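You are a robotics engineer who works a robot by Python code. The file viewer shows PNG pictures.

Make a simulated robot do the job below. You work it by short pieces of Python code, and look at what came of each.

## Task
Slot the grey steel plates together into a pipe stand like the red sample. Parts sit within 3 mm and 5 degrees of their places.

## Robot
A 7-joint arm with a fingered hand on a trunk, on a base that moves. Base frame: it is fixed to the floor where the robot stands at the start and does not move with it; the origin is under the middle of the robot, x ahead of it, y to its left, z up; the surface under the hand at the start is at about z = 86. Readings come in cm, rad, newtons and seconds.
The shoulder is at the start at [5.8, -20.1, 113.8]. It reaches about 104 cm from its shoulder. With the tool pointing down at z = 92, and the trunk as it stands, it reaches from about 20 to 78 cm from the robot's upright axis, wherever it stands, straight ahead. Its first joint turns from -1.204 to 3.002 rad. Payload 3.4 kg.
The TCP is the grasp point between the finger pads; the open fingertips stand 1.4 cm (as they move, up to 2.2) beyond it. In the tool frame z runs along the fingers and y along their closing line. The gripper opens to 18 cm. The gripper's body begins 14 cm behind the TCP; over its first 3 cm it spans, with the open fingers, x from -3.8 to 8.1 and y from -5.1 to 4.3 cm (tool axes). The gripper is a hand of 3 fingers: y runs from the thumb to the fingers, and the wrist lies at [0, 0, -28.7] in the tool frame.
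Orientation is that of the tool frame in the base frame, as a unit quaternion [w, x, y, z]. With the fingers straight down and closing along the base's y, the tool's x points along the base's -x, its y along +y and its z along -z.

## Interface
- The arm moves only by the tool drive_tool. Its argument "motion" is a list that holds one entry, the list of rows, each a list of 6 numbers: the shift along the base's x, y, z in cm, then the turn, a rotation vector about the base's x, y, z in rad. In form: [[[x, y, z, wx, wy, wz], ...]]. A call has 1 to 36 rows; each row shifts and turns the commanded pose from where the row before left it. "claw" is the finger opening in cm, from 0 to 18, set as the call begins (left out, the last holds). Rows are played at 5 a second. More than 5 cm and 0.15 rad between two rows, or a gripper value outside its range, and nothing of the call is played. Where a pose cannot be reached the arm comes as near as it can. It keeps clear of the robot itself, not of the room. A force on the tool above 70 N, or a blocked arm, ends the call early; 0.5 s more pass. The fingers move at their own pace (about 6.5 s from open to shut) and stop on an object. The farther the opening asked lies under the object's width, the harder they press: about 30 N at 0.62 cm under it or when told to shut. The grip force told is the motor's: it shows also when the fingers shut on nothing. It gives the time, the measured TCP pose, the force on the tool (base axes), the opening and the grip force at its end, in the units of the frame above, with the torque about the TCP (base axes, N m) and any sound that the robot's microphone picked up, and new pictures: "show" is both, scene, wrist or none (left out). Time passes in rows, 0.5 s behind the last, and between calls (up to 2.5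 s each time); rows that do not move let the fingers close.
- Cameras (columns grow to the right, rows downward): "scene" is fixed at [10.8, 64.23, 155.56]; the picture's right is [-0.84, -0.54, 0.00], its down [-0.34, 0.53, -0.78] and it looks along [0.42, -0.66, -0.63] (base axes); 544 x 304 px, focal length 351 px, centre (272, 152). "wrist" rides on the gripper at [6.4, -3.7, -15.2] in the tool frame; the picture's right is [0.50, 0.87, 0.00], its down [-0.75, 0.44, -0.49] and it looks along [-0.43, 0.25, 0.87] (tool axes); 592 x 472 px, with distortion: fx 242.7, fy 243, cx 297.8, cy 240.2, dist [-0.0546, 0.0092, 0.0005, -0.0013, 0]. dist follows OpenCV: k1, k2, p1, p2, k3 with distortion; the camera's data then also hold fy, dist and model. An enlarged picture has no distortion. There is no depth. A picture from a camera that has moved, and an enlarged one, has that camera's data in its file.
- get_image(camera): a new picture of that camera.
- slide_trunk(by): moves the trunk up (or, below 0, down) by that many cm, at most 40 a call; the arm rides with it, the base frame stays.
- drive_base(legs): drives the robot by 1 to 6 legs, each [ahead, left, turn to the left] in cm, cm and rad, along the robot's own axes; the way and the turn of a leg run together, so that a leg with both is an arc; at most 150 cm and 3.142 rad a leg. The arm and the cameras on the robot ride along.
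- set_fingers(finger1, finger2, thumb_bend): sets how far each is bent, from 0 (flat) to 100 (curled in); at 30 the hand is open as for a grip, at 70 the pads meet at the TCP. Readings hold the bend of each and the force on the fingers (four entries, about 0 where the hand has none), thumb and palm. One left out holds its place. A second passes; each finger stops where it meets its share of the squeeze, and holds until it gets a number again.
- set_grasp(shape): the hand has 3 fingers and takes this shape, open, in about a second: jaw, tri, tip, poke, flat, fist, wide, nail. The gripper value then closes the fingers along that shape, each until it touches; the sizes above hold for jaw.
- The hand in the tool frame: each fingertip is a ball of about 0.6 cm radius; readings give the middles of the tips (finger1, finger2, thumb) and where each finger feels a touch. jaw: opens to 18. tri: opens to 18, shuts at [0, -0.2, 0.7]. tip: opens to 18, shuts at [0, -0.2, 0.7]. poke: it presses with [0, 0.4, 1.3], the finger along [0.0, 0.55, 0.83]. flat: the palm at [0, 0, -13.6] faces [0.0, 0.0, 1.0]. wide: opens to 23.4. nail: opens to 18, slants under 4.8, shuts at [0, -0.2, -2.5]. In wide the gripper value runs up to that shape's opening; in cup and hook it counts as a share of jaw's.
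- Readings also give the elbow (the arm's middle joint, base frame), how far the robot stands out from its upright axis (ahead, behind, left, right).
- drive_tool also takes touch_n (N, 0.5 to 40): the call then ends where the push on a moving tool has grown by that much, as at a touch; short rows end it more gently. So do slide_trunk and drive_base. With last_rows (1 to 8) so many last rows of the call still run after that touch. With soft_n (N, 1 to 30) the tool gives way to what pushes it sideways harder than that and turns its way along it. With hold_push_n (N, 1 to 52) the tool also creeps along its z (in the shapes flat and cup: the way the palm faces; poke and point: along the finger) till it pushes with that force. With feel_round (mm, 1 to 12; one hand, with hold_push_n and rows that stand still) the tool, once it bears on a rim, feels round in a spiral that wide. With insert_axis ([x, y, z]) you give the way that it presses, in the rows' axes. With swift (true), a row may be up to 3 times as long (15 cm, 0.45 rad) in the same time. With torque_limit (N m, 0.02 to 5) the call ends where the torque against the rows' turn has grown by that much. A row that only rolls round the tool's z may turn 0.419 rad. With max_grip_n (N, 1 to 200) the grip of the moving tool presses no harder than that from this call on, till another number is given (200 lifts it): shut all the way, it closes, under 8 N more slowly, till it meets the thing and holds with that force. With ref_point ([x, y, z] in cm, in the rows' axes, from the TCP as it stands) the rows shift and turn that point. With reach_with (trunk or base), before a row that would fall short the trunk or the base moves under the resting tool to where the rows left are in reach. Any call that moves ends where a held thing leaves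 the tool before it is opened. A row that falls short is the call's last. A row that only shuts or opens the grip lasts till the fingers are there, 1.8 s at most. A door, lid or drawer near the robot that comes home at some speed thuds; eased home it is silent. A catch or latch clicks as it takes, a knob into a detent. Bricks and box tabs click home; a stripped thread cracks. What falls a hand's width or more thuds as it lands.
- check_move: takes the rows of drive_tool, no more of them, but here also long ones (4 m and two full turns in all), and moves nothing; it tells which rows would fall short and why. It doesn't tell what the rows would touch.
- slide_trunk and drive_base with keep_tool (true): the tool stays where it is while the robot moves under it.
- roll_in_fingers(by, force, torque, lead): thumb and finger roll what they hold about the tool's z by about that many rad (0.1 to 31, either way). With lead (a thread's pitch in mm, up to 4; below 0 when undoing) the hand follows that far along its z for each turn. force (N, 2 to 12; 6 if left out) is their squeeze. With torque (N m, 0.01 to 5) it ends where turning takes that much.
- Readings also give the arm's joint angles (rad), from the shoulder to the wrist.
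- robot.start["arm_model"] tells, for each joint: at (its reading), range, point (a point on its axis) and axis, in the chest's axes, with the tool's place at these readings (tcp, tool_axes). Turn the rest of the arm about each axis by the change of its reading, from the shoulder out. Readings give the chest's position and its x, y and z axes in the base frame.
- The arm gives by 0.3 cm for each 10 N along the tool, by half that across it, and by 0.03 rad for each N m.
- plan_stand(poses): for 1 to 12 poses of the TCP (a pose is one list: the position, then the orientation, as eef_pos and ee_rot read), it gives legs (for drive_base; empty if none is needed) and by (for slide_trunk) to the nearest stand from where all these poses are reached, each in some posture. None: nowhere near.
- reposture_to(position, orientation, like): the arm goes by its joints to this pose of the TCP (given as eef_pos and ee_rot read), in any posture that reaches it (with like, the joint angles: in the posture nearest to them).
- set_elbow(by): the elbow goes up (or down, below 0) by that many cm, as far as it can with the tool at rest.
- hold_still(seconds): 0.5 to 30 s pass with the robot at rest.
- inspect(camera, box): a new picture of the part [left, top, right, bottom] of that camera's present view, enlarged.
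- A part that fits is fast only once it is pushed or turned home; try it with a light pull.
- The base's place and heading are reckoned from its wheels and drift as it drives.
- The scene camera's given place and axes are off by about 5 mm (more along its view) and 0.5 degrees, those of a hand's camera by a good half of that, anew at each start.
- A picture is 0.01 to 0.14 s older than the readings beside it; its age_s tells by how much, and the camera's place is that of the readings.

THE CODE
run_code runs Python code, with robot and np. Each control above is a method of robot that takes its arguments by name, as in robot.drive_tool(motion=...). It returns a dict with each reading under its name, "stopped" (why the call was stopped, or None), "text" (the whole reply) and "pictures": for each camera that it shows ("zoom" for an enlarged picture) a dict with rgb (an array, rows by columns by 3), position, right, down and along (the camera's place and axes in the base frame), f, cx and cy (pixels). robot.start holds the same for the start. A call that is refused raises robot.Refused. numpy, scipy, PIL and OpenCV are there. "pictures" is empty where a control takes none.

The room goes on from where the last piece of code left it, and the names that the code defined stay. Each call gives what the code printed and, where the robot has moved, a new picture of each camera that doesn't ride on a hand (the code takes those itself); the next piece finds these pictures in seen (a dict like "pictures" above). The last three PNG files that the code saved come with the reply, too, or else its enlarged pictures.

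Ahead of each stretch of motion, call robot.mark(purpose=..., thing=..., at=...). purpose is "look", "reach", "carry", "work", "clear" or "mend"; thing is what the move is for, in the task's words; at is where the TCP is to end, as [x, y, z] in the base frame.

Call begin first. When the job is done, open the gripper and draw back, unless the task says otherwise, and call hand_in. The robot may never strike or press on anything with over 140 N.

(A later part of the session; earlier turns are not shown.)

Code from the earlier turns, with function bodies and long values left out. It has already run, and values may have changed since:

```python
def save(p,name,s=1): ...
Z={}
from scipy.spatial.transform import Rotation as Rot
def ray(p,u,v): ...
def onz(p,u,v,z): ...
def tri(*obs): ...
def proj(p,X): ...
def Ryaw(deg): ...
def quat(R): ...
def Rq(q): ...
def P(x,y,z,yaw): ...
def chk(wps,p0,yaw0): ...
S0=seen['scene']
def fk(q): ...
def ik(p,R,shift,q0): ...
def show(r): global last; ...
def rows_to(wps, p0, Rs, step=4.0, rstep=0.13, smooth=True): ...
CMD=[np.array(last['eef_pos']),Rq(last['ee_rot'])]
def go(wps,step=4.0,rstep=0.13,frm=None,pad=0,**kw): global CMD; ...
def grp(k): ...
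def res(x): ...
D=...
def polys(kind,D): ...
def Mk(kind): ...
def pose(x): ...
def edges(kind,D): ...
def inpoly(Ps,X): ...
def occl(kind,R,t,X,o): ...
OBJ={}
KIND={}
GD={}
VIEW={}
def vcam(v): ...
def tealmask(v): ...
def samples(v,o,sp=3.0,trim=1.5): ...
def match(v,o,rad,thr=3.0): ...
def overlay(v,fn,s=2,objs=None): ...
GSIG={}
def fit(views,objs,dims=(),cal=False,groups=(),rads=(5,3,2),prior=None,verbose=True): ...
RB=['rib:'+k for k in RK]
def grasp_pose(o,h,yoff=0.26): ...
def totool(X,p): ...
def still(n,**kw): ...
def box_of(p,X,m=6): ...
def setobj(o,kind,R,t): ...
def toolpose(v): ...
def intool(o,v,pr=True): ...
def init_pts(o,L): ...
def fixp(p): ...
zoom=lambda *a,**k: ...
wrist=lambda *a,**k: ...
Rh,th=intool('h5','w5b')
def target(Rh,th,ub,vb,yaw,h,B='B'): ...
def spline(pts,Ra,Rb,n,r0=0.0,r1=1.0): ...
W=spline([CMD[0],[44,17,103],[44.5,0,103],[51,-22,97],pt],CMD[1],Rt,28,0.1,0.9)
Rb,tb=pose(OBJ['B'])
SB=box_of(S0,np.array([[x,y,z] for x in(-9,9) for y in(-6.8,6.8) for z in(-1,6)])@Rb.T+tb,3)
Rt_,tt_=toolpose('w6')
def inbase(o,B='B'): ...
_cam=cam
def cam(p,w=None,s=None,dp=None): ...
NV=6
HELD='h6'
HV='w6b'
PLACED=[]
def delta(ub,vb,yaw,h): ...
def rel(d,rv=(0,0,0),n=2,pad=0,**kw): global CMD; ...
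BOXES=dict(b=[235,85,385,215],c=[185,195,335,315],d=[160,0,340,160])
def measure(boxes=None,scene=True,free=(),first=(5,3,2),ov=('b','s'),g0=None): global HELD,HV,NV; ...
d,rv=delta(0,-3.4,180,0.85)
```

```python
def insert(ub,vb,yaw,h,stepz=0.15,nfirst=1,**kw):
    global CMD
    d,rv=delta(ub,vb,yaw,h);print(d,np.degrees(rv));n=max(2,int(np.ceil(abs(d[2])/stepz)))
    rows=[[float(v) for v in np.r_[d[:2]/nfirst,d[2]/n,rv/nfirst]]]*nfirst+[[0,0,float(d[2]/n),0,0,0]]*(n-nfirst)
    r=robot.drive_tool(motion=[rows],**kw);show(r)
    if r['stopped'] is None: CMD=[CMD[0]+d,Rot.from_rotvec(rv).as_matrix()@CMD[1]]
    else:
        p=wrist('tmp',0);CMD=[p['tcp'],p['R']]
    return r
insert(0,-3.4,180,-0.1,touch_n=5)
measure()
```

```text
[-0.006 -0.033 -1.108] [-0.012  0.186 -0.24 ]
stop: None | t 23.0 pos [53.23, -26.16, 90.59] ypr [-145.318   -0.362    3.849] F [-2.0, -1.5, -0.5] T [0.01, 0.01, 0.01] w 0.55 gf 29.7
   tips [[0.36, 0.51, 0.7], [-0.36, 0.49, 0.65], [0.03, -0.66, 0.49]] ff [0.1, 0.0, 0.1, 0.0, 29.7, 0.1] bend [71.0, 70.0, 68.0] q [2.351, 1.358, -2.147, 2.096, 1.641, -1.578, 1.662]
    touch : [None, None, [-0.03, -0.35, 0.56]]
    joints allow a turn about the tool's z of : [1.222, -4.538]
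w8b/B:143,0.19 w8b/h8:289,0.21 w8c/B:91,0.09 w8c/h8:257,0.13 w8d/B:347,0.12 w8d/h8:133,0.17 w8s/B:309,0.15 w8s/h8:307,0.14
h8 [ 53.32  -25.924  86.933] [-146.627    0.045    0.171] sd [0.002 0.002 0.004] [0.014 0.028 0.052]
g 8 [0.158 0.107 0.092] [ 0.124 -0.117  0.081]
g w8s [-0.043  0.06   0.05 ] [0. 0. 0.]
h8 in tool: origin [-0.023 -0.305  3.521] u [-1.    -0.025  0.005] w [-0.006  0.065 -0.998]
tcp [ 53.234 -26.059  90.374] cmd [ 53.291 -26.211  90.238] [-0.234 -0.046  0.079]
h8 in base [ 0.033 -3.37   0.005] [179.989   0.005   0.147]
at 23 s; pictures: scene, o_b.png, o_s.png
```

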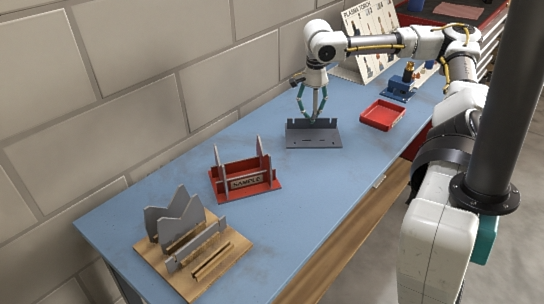

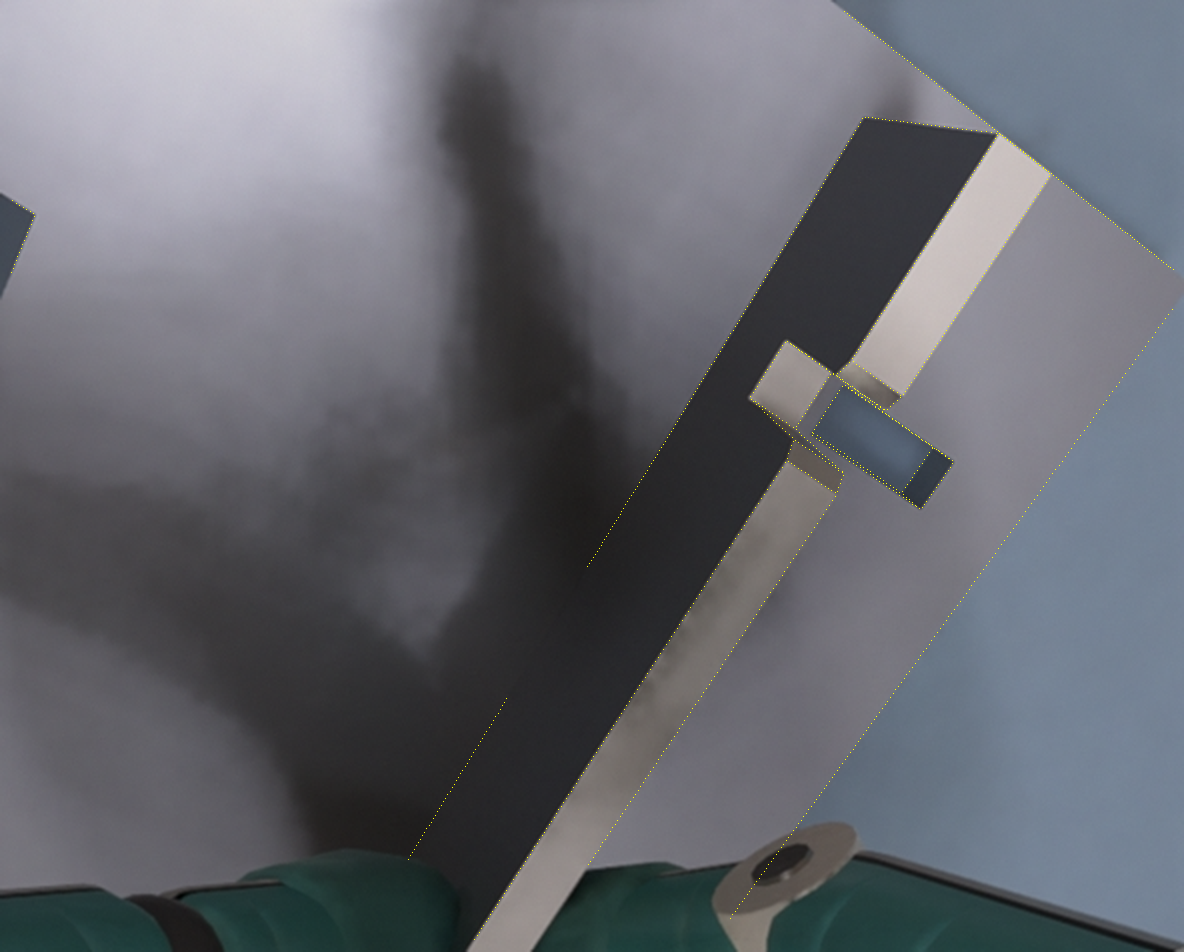

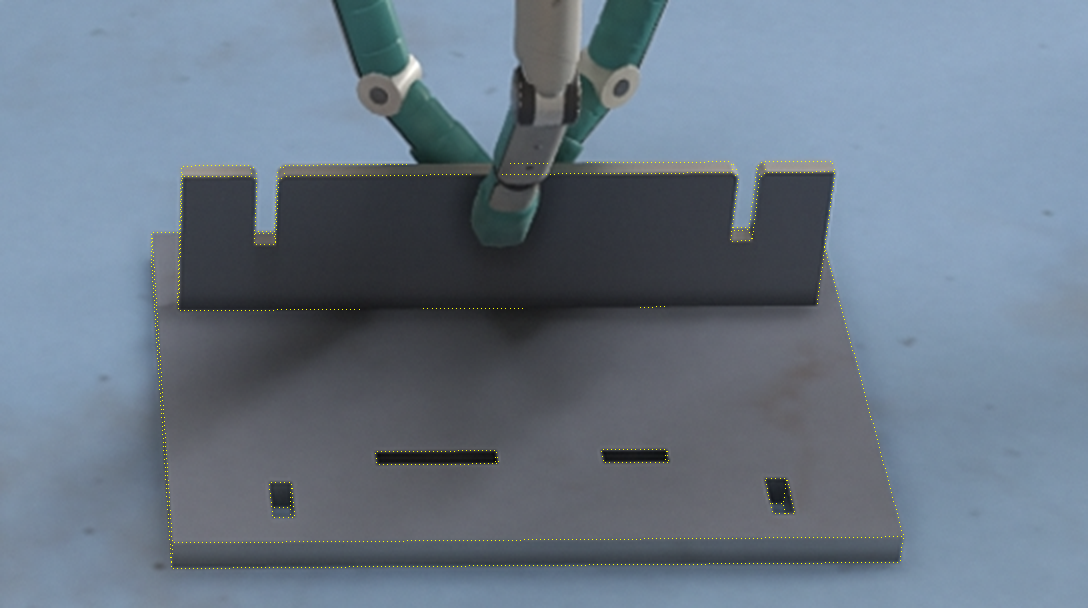

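```python
setobj('R1','rail',*pose(OBJ[HELD]));PLACED=['R1']
robot.mark(purpose='clear',thing='first grey rail plate',at=[float(v) for v in CMD[0]+[0,0,4]])
still(1,claw=2.6)
def grasp_pose(o,h,tilt=0.05,yc=-0.11):
    R=Ryaw(np.degrees(OBJ[o][3])-180)@Rot.from_rotvec([-tilt,0,0]).as_matrix()
    c=OBJ[o][:3]+[0,0,h-0.6]   # pad centre on the plate
    return c-R@np.array([0,yc,0.6]),R
pg,Rg=grasp_pose('r2',3.55);print(pg,Rg.T@[0,0,1],Rg.T@(OBJ['r2'][:3]-pg))
p0=CMD[0]
W=spline([p0,p0+[0,0,4],[50,-18,100],[45.5,3,102],[48.5,25,102],pg+[-0.6,-0.5,7.5],pg+[0,0,3.5]],CMD[1],Rg,30,0.1,0.8)
rows=rows_to(W,*CMD,step=4.9);print(len(rows),robot.check_move(motion=[rows])['text'])
zoom('tmp','scene',SB)
```

```text
stop: None | t 24.1 pos [53.26, -26.11, 90.56] ypr [-145.215   -0.543    4.032] F [0.1, -0.7, -0.2] T [0.02, 0.02, 0.0] w 2.88 gf 0.1
   tips [[1.75, 1.04, 0.67], [-1.58, 1.01, 0.73], [0.08, -2.0, 0.68]] ff [0.0, 0.0, 0.0, 0.1, 0.0, 0.0] bend [64.0, 64.0, 63.0] q [2.349, 1.356, -2.147, 2.094, 1.642, -1.576, 1.662]
    mean force : [-0.38, -0.66, 0.38]
    joints allow a turn about the tool's z of : [1.222, -4.538]
[51.714 31.955 91.619] [ 0.     0.05  -0.999] [ 0.    -0.257  3.546]
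30 every row is in reach
fingertips at the last pose, as now bent (base frame): [[53.0, 33.5, 94.6], [52.5, 30.2, 94.6], [49.7, 32.2, 94.4]]
at 24 s; pictures: scene, tmp.png
```

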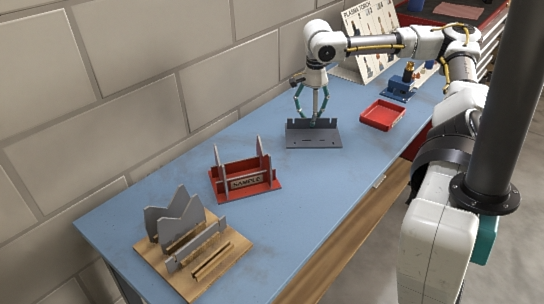

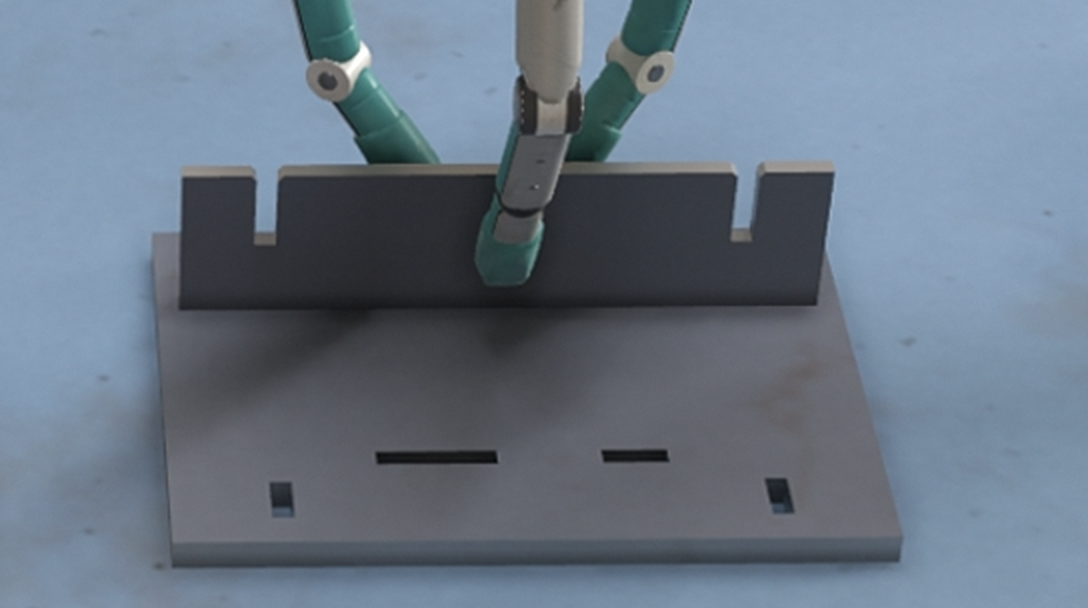

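```python
robot.mark(purpose='reach',thing='second grey rail plate in the rack',at=[float(v) for v in pg])
p0=CMD[0];yt=CMD[1][:,1]*[1,1,0]
W=spline([p0,p0+[0,0,1.5]+0.3*yt,p0+[0,0,4]+0.3*yt,[50,-18,100],[45.5,3,102],[48,25,102],pg+[-0.6,-0.5,8],pg+[0,0,3.5]],CMD[1],Rg,32,0.1,0.75)
r=go(W,step=4.9)
def look_rack(objs,occ=(),boxes=None,ov=True):
    global NV
    NV+=1;n=NV;w=f'w{n}';wrist(w,2 if ov else 0);GD[n]=np.zeros(6);GSIG[n]=np.r_[.3,.3,.2,.004,.004,.006]
    VIEW[w]=dict(g=n,objs=list(objs),occ=RB+list(occ));fit([w],[],groups=[n],rads=(4,3,2),verbose=False);vs=[]
    for k,b in (boxes or dict(b=[270,85,420,215],c=[215,200,400,360])).items():
        zoom(w+k,'wrist',b,0);VIEW[w+k]=dict(g=n,objs=list(objs),occ=RB+list(occ));vs.append(w+k)
    fit(vs,[],groups=[n],rads=(4,2,1.5))
    if ov: overlay(vs[0],'o_b.png')
    print('true tcp',toolpose(w)[1],'cmd',CMD[0]);return w
w=look_rack(['r2','v1','v2'])
zoom('tmp','scene',[135,165,245,280])
```

```text
stop: None | t 31.7 pos [51.62, 31.98, 95.31] ypr [-98.194  -0.201   2.856] F [0.4, -0.5, -0.6] T [0.0, 0.01, -0.03] w 2.72 gf 0.1
   tips [[1.66, 1.04, 0.75], [-1.68, 1.03, 0.73], [-0.06, -1.93, 0.72]] ff [0.0, 0.1, 0.0, 0.0, 0.0, 0.0] bend [64.0, 64.0, 64.0] q [2.227, 0.098, -1.799, 1.869, 1.99, -1.292, 1.794]
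    joints allow a turn about the tool's z of : [1.745, -4.887]
w9b/r2:206,0.20 w9b/v1:135,0.22 w9b/v2:55,0.20 w9c/r2:147,0.12 w9c/v1:225,0.13 w9c/v2:196,0.05
g 9 [0.025 0.097 0.092] [ 0.121 -0.071  0.044]
true tcp [51.643 32.03  95.334] cmd [51.714 31.955 95.119]
at 32 s; pictures: scene, w9.png, o_b.png, tmp.png
```

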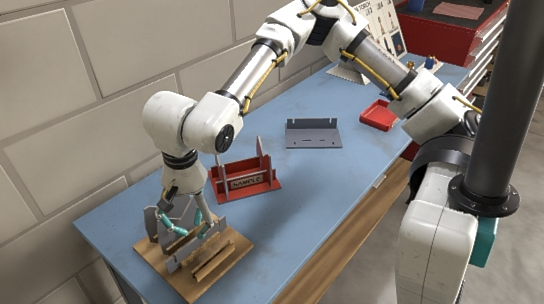

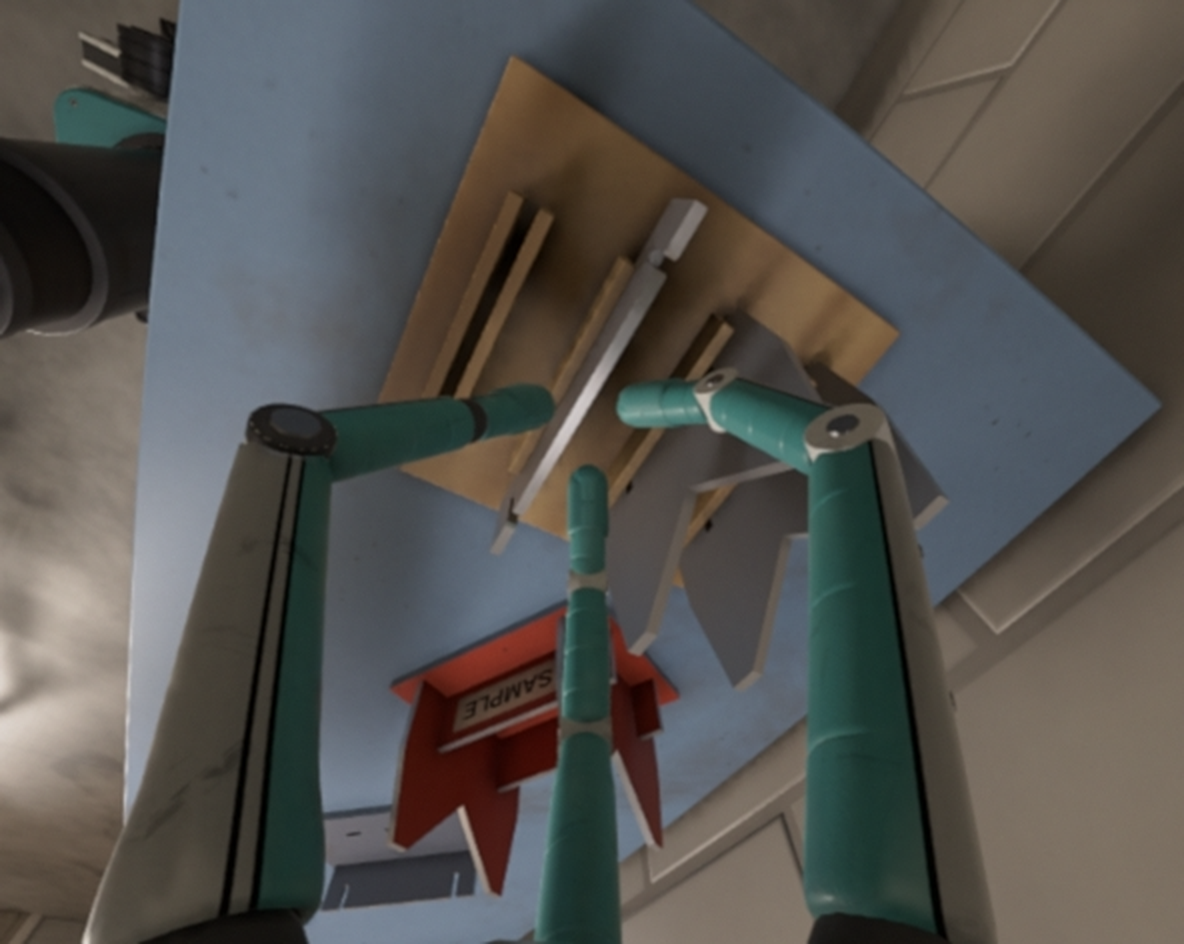

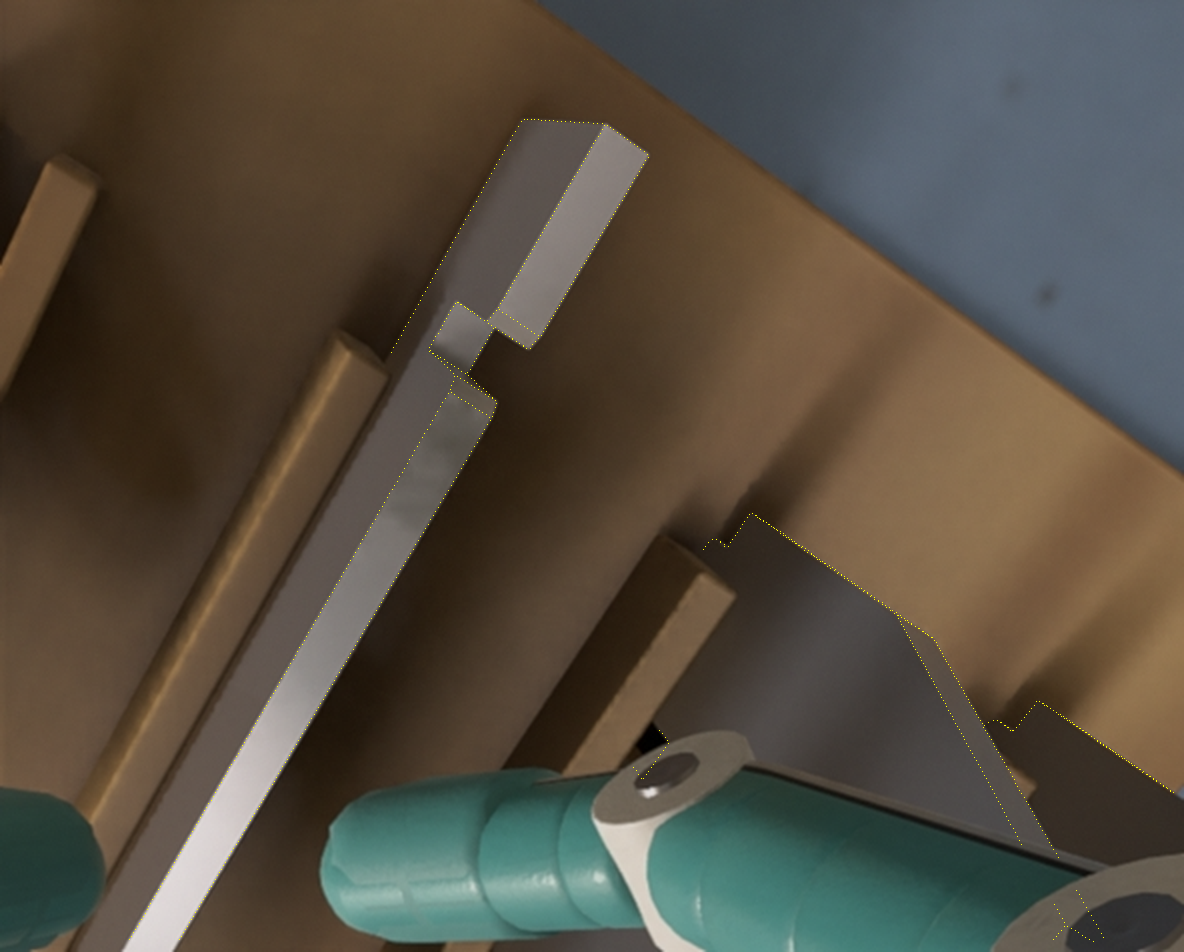

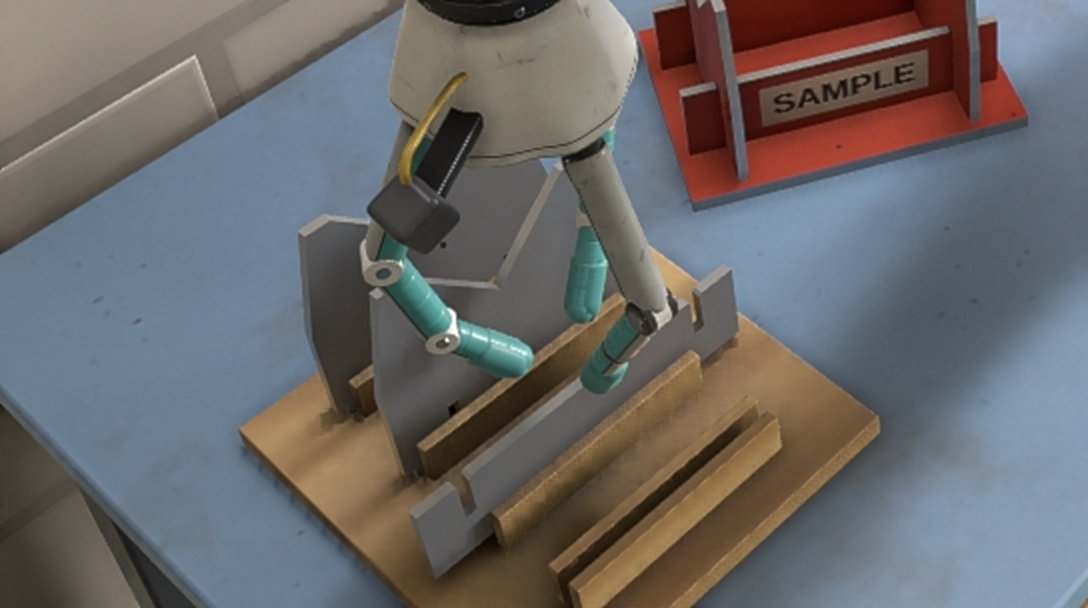

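```python
d=pg-toolpose(w)[1];print(d)
r=rel(d,n=7,touch_n=4)
if r['stopped'] is None:
    r=still(1,claw=0)
wrist('tmpw');zoom('tmp','scene',[135,165,245,280])
```

```text
[ 0.071 -0.075 -3.714]
stop: None | t 33.7 pos [51.78, 31.95, 91.54] ypr [-98.194  -0.201   2.856] F [0.1, 0.2, -0.2] T [0.01, -0.03, -0.02] w 2.72 gf 0.1
   tips [[1.66, 1.04, 0.75], [-1.68, 1.03, 0.73], [-0.06, -1.93, 0.72]] ff [0.0, 0.1, 0.0, 0.0, 0.1, 0.0] bend [64.0, 64.0, 64.0] q [2.178, 0.091, -1.848, 1.894, 1.922, -1.241, 1.824]
    joints allow a turn about the tool's z of : [1.745, -4.887]
stop: None | t 36.4 pos [51.79, 31.95, 91.54] ypr [-98.117  -0.128   2.772] F [-0.9, 0.5, -1.0] T [-0.02, 0.04, 0.03] w 0.52 gf 30.4
   tips [[0.12, 0.56, 0.62], [-0.43, 0.49, 0.69], [-0.01, -0.65, 0.64]] ff [0.0, 0.0, 0.0, 0.0, 30.1, 0.0] bend [71.0, 70.0, 69.0] q [2.187, 0.087, -1.852, 1.892, 1.93, -1.237, 1.819]
    mean force : [-0.27, -0.02, 0.09]
    touch : [None, None, [-0.04, -0.38, 0.61]]
    joints allow a turn about the tool's z of : [1.745, -4.887]
at 36 s; pictures: scene, tmpw.png, tmp.png
```

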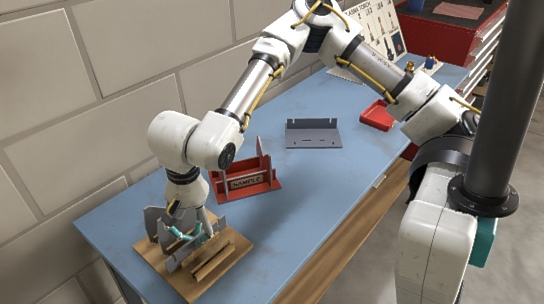

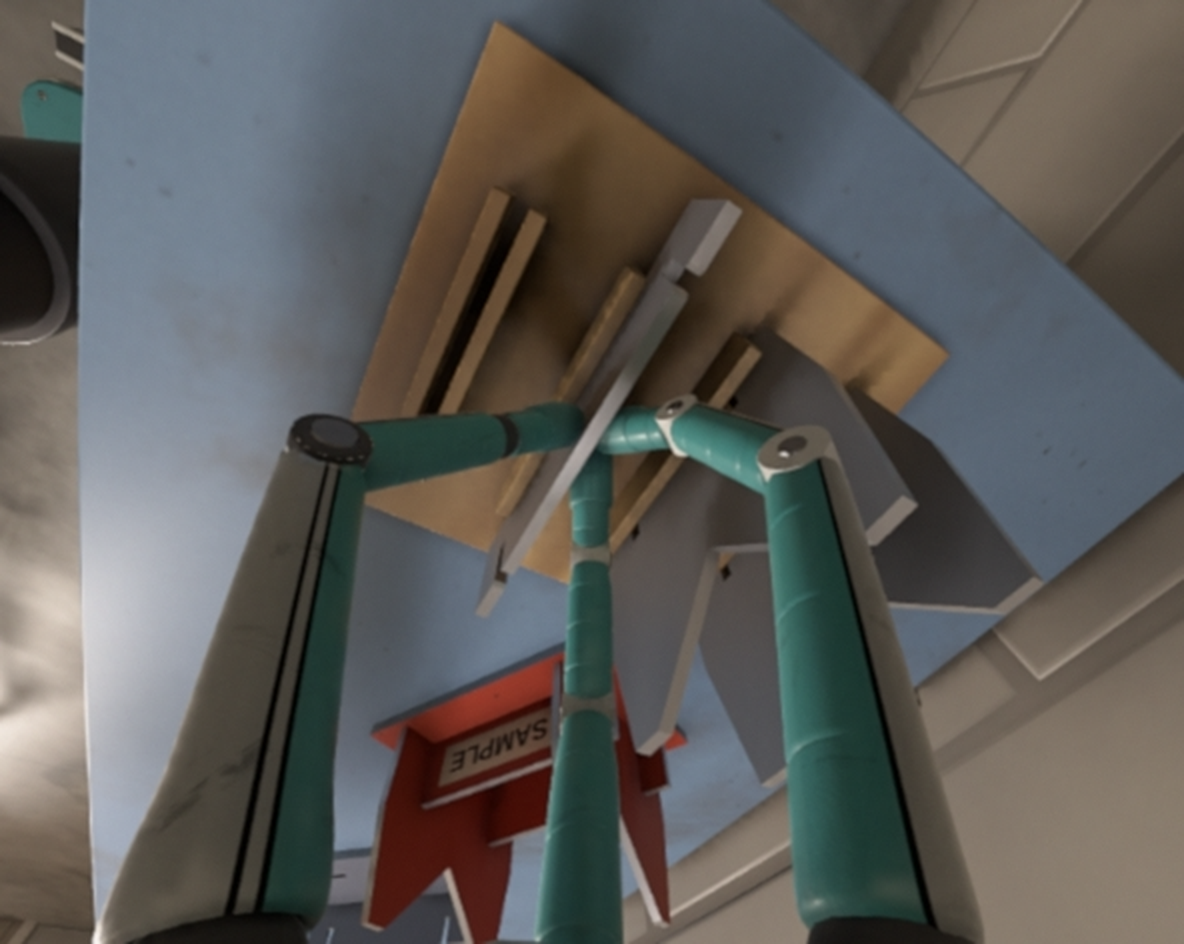

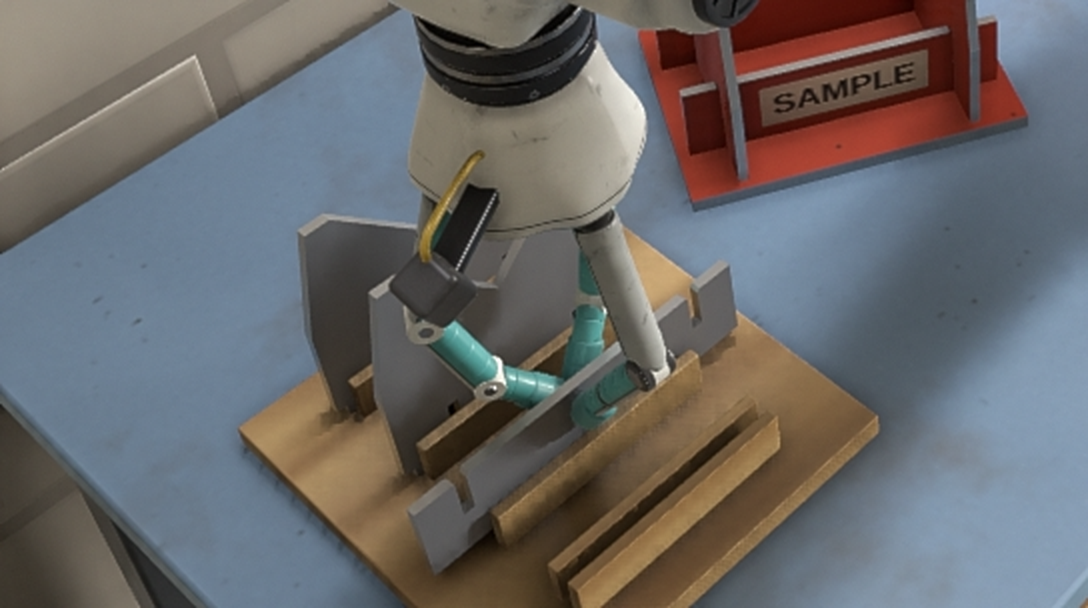

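```python
robot.mark(purpose='carry',thing='second grey rail plate',at=[49.5,-20.3,90.4])
p,R=CMD
r=go([(p+[0,0,.6],R),(p+[0,0,1.6],R),(p+[0,0,3],R),(p+[-.2,0,5],R),(p+[-.7,0,7],R),(p+[-1.3,-.2,8.5],R),(p+[-1.8,-.5,9.3],R)],step=2.5)
wrist('w10',0)
Rl=Rq(last['ee_rot']);zoom('s10','scene',box_of(S0,np.array([[x,0,z] for x in(-8.5,8.5) for z in(-1,4.5)])@Rl.T+last['eef_pos']))
zoom('w10b','wrist',[245,90,385,215]);zoom('w10c','wrist',[215,200,365,320]);
```

```text
stop: None | t 38.6 pos [50.11, 31.41, 100.87] ypr [-98.278  -0.113   2.933] F [0.4, 0.5, -2.3] T [0.02, 0.03, 0.05] w 0.52 gf 30.1
   tips [[0.12, 0.56, 0.62], [-0.43, 0.49, 0.69], [0.01, -0.61, 0.6]] ff [0.0, 0.0, 0.0, 0.1, 29.6, 0.1] bend [71.0, 70.0, 69.0] q [2.299, 0.131, -1.717, 1.869, 2.08, -1.372, 1.785]
    touch : [None, None, [0.02, -0.43, 0.58]]
    joints allow a turn about the tool's z of : [1.745, -4.887]
at 39 s; pictures: scene, s10.png, w10b.png, w10c.png
```

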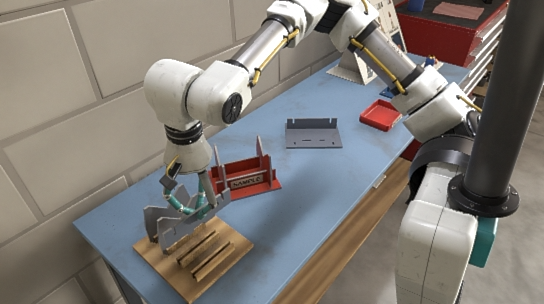

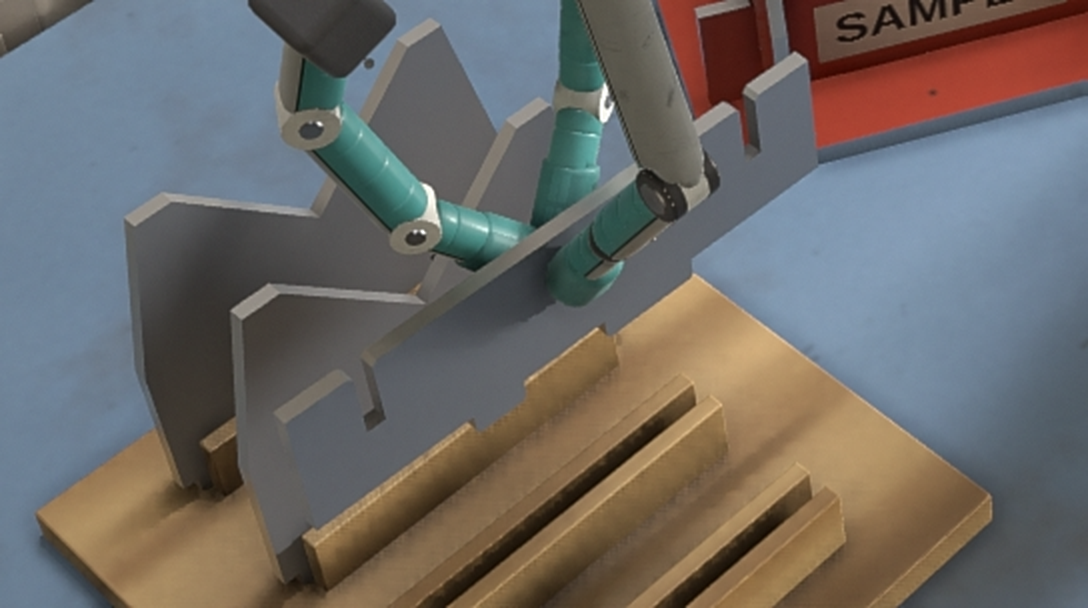

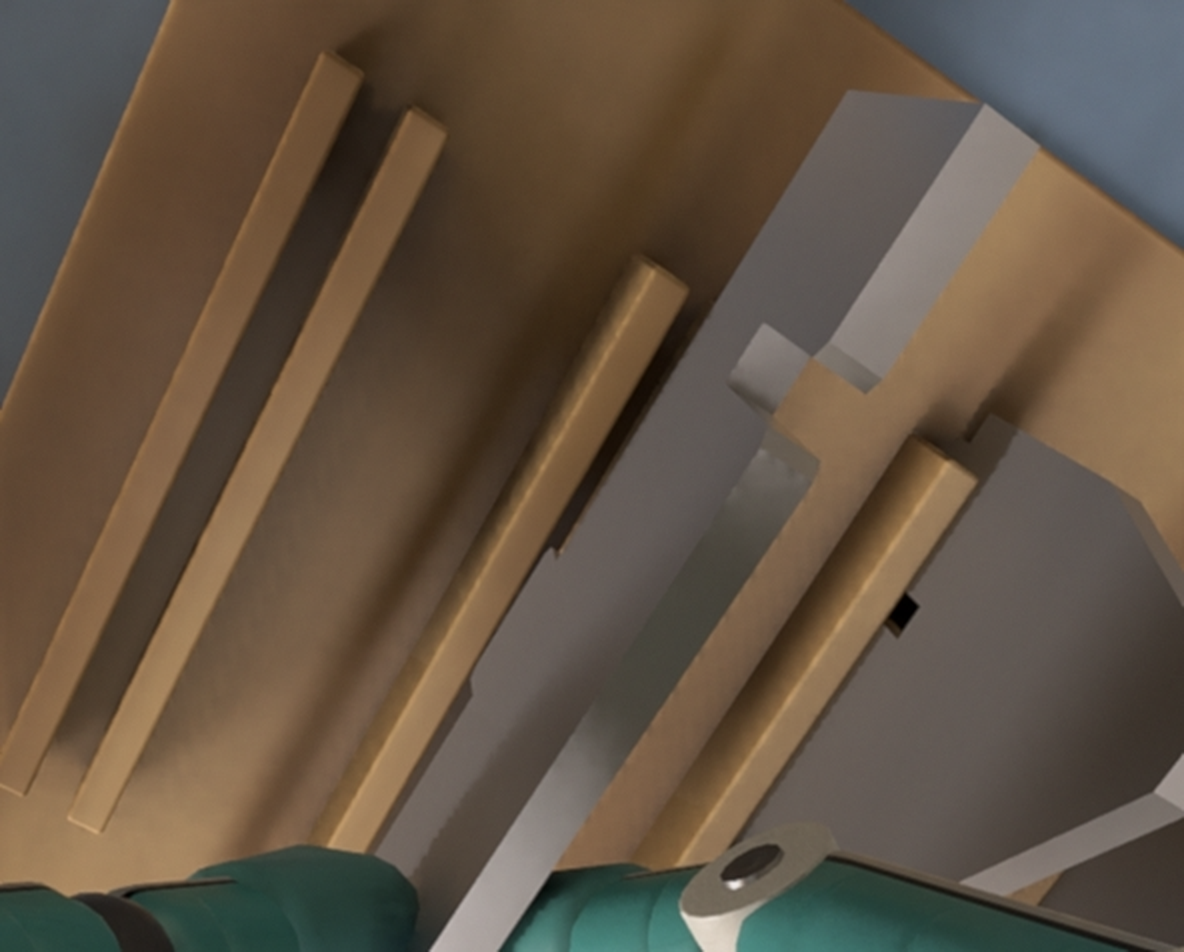

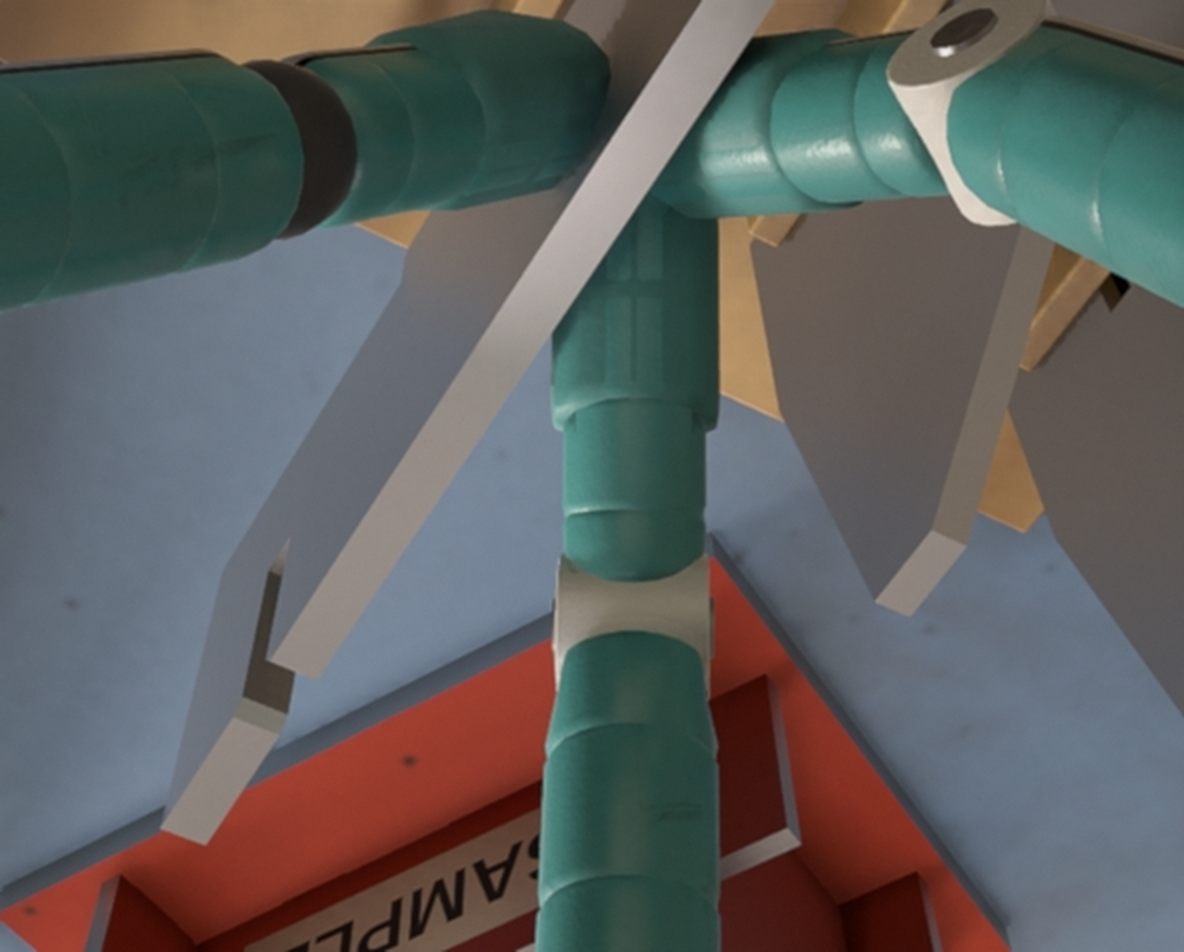

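```python
NV=10;GD[10]=GD[9].copy();GSIG[10]=GSIG[9]
Rh,th=intool('h8','w8b')
VIEW['w10']=dict(g=10,objs=['v1','v2'],occ=RB+['h10']);Rt_,tt_=toolpose('w10');setobj('h10','rail',Rt_@Rh,tt_+Rt_@th)
fit(['w10'],[],groups=[10],rads=(4,3,2))
for v in ['w10b','w10c']: VIEW[v]=dict(g=10,objs=['h10','v1','v2'],occ=RB)
VIEW['s10']=dict(g=None,objs=['h10','v1','v2'],occ=RB)
init_pts('h10',[('w10b',(983,104),(-8.4,-.25,4.2)),('w10b',(1039,146),(-8.4,.25,4.2)),('w10b',(848,91),(-8.4,-.25,0)),('w10c',(161,828),(8.4,-.25,4.2)),('w10c',(206,845),(8.4,.25,4.2)),('w10c',(222,575),(8.4,-.25,0))])
fit(['w10b','w10c','s10'],['h10'],groups=[10],rads=(4,3,2,1.5))
HELD,HV='h10','w10b';Rh,th=intool(HELD,HV)
pt,Rt=target(Rh,th,0,3.4,0,1.8);pt=pt-[0.08,0.25,0.1];print(pt,np.degrees(Rot.from_matrix(Rt@CMD[1].T).as_rotvec()))
W=spline([CMD[0],[46,19,103.5],[44.5,2,103.3],[48.3,-17,98],pt+[0,0,2],pt],CMD[1],Rt,33,0.08,0.92)
rows=rows_to(W,*CMD,step=4.9,rstep=0.149);print(len(rows),robot.check_move(motion=[rows])['text'])
overlay('s10','a.png')
```

```text
h8 in tool: origin [-0.023 -0.305  3.521] u [-1.    -0.025  0.005] w [-0.006  0.065 -0.998]
w10/v1:93,0.15 w10/v2:86,0.15
g 10 [-0.05  -0.003  0.041] [0.002 0.036 0.107]
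init rms 0.46572678354226005
w10b/h10:318,0.14 w10b/v1:127,0.13 w10c/h10:267,0.12 w10c/v1:157,0.20 w10c/v2:62,0.10 s10/h10:265,0.34 s10/v1:198,0.84 s10/v2:211,0.66
h10 [49.991 31.429 97.635] [-99.475   0.855   0.024] sd [0.004 0.006 0.009] [0.028 0.053 0.045]
g 10 [-0.026 -0.004  0.056] [0.02  0.167 0.081]
h10 in tool: origin [-0.001 -0.235  3.277] u [-1.    -0.024  0.014] w [-0.015  0.047 -0.999]
[ 49.395 -20.501  91.91 ] [ -0.815  -0.819 132.788]
33 every row is in reach
fingertips at the last pose, as now bent (base frame): [[48.9, -20.1, 91.5], [49.4, -19.8, 91.5], [49.7, -20.9, 91.4]]
at 39 s; pictures: scene, a.png
```

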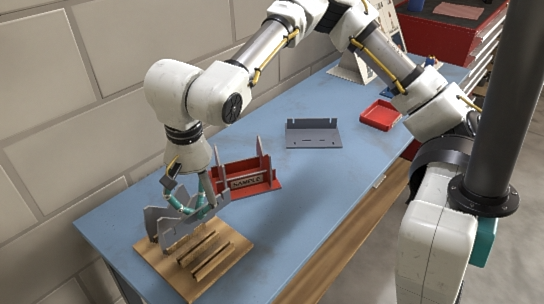

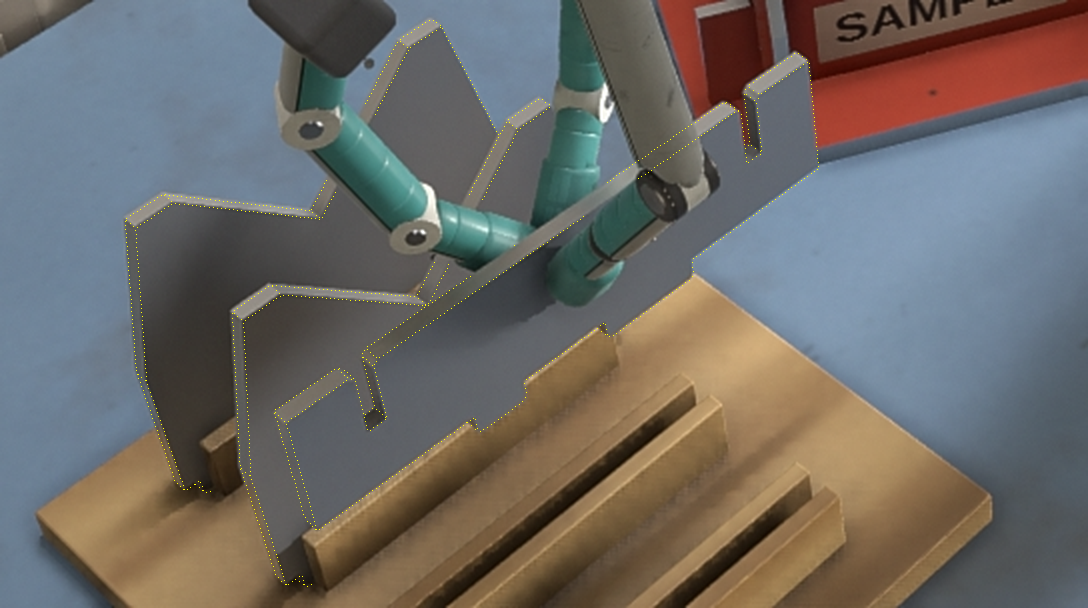

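```python
c=cam(Z['wsamp'],dp=GD[0]);A_,B_,C_=[onz(c,u/2,v/2,OBJ['B'][2]) for u,v in [(703,82),(252,289),(905,663)]]
sc=(B_+C_)/2;sy=np.arctan2(*(C_-A_)[1::-1]);print(sc,np.degrees(sy),np.linalg.norm(C_-A_),np.linalg.norm(B_-A_))
OBJ['SB']=np.r_[sc,sy,0,0];KIND['SB']='base'
for i,sg in enumerate((1,-1)):
    OBJ[f'SV{i}']=np.r_[sc+sg*6.2*np.array([np.cos(sy),np.sin(sy),0]),sy+np.pi/2,0,0];KIND[f'SV{i}']='V'
    OBJ[f'SR{i}']=np.r_[sc+sg*3.4*np.array([-np.sin(sy),np.cos(sy),0]),sy,0,0];KIND[f'SR{i}']='railN'
from scipy.spatial import cKDTree
def cloud(kind):
    E,_=edges(kind,D);return np.concatenate([np.linspace(a,b,int(np.linalg.norm(b-a)/0.3)+2) for a,b in E])
def clearance(W,kind,Rh,th,obs):
    C=cloud(kind)@Rh.T+th
    for o in obs:
        R,t=pose(OBJ[o]);T=cKDTree(cloud(KIND[o])@R.T+t);ds=[T.query(C@Rw.T+pw)[0].min() for pw,Rw in W];print(o,round(min(ds),2),int(np.argmin(ds)),end='; ')
        yield min(ds)
m=min(clearance(W,'rail',Rh,th,['v1','SV0','SV1','R1']));print()
if m>2:
    r=go(W,step=4.9,rstep=0.149,pad=1)
    wrist('tmpw')
    measure(g0=np.r_[.15,.1,.08,0,0,0],first=(7,4,2))
```

```text
[57.865  6.668 86.927] 52.752705471778086 17.946556729586575 13.527487835106648
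v1 6.07 0; SV0 10.04 9; SV1 2.67 13; R1 6.09 31; 
stop: None | t 46.1 pos [49.44, -20.46, 92.01] ypr [34.527 -1.11   2.414] F [-0.4, -0.3, -2.9] T [0.02, 0.01, -0.01] w 0.52 gf 29.8
   tips [[0.12, 0.56, 0.62], [-0.43, 0.49, 0.69], [0.01, -0.61, 0.6]] ff [0.0, 0.1, 0.1, 0.0, 29.7, 0.1] bend [71.0, 70.0, 69.0] q [1.908, 1.415, -1.574, 2.208, 1.751, -1.689, -1.367]
    touch : [None, None, [0.04, -0.41, 0.58]]
    joints allow a turn about the tool's z of : [4.363, -1.571]
w11b/B:110,0.11 w11b/h11:341,0.20 w11b/R1:10,0.08 w11c/B:56,0.10 w11c/h11:231,0.09 w11c/R1:17,0.13 w11d/B:180,0.14 w11d/h11:98,0.20 w11d/R1:229,0.29 w11s/B:277,0.17 w11s/h11:328,0.15 w11s/R1:216,0.15
h11 [ 49.912 -20.171  88.622] [31.075 -0.519 -0.639] sd [0.002 0.002 0.004] [0.013 0.025 0.036]
g 11 [0.299 0.107 0.065] [-0.193 -0.015  0.103]
g w11s [-0.042  0.055  0.045] [0. 0. 0.]
h11 in tool: origin [-0.033 -0.239  3.349] u [-0.998 -0.059  0.008] w [-0.011  0.052 -0.999]
tcp [ 49.473 -20.247  91.912] cmd [ 49.395 -20.501  91.91 ] [ 0.028 -0.365 -0.39 ]
h11 in base [0.355 3.308 1.697] [-2.309 -0.479 -0.616]
at 46 s; pictures: scene, tmpw.png, o_b.png, o_s.png
```

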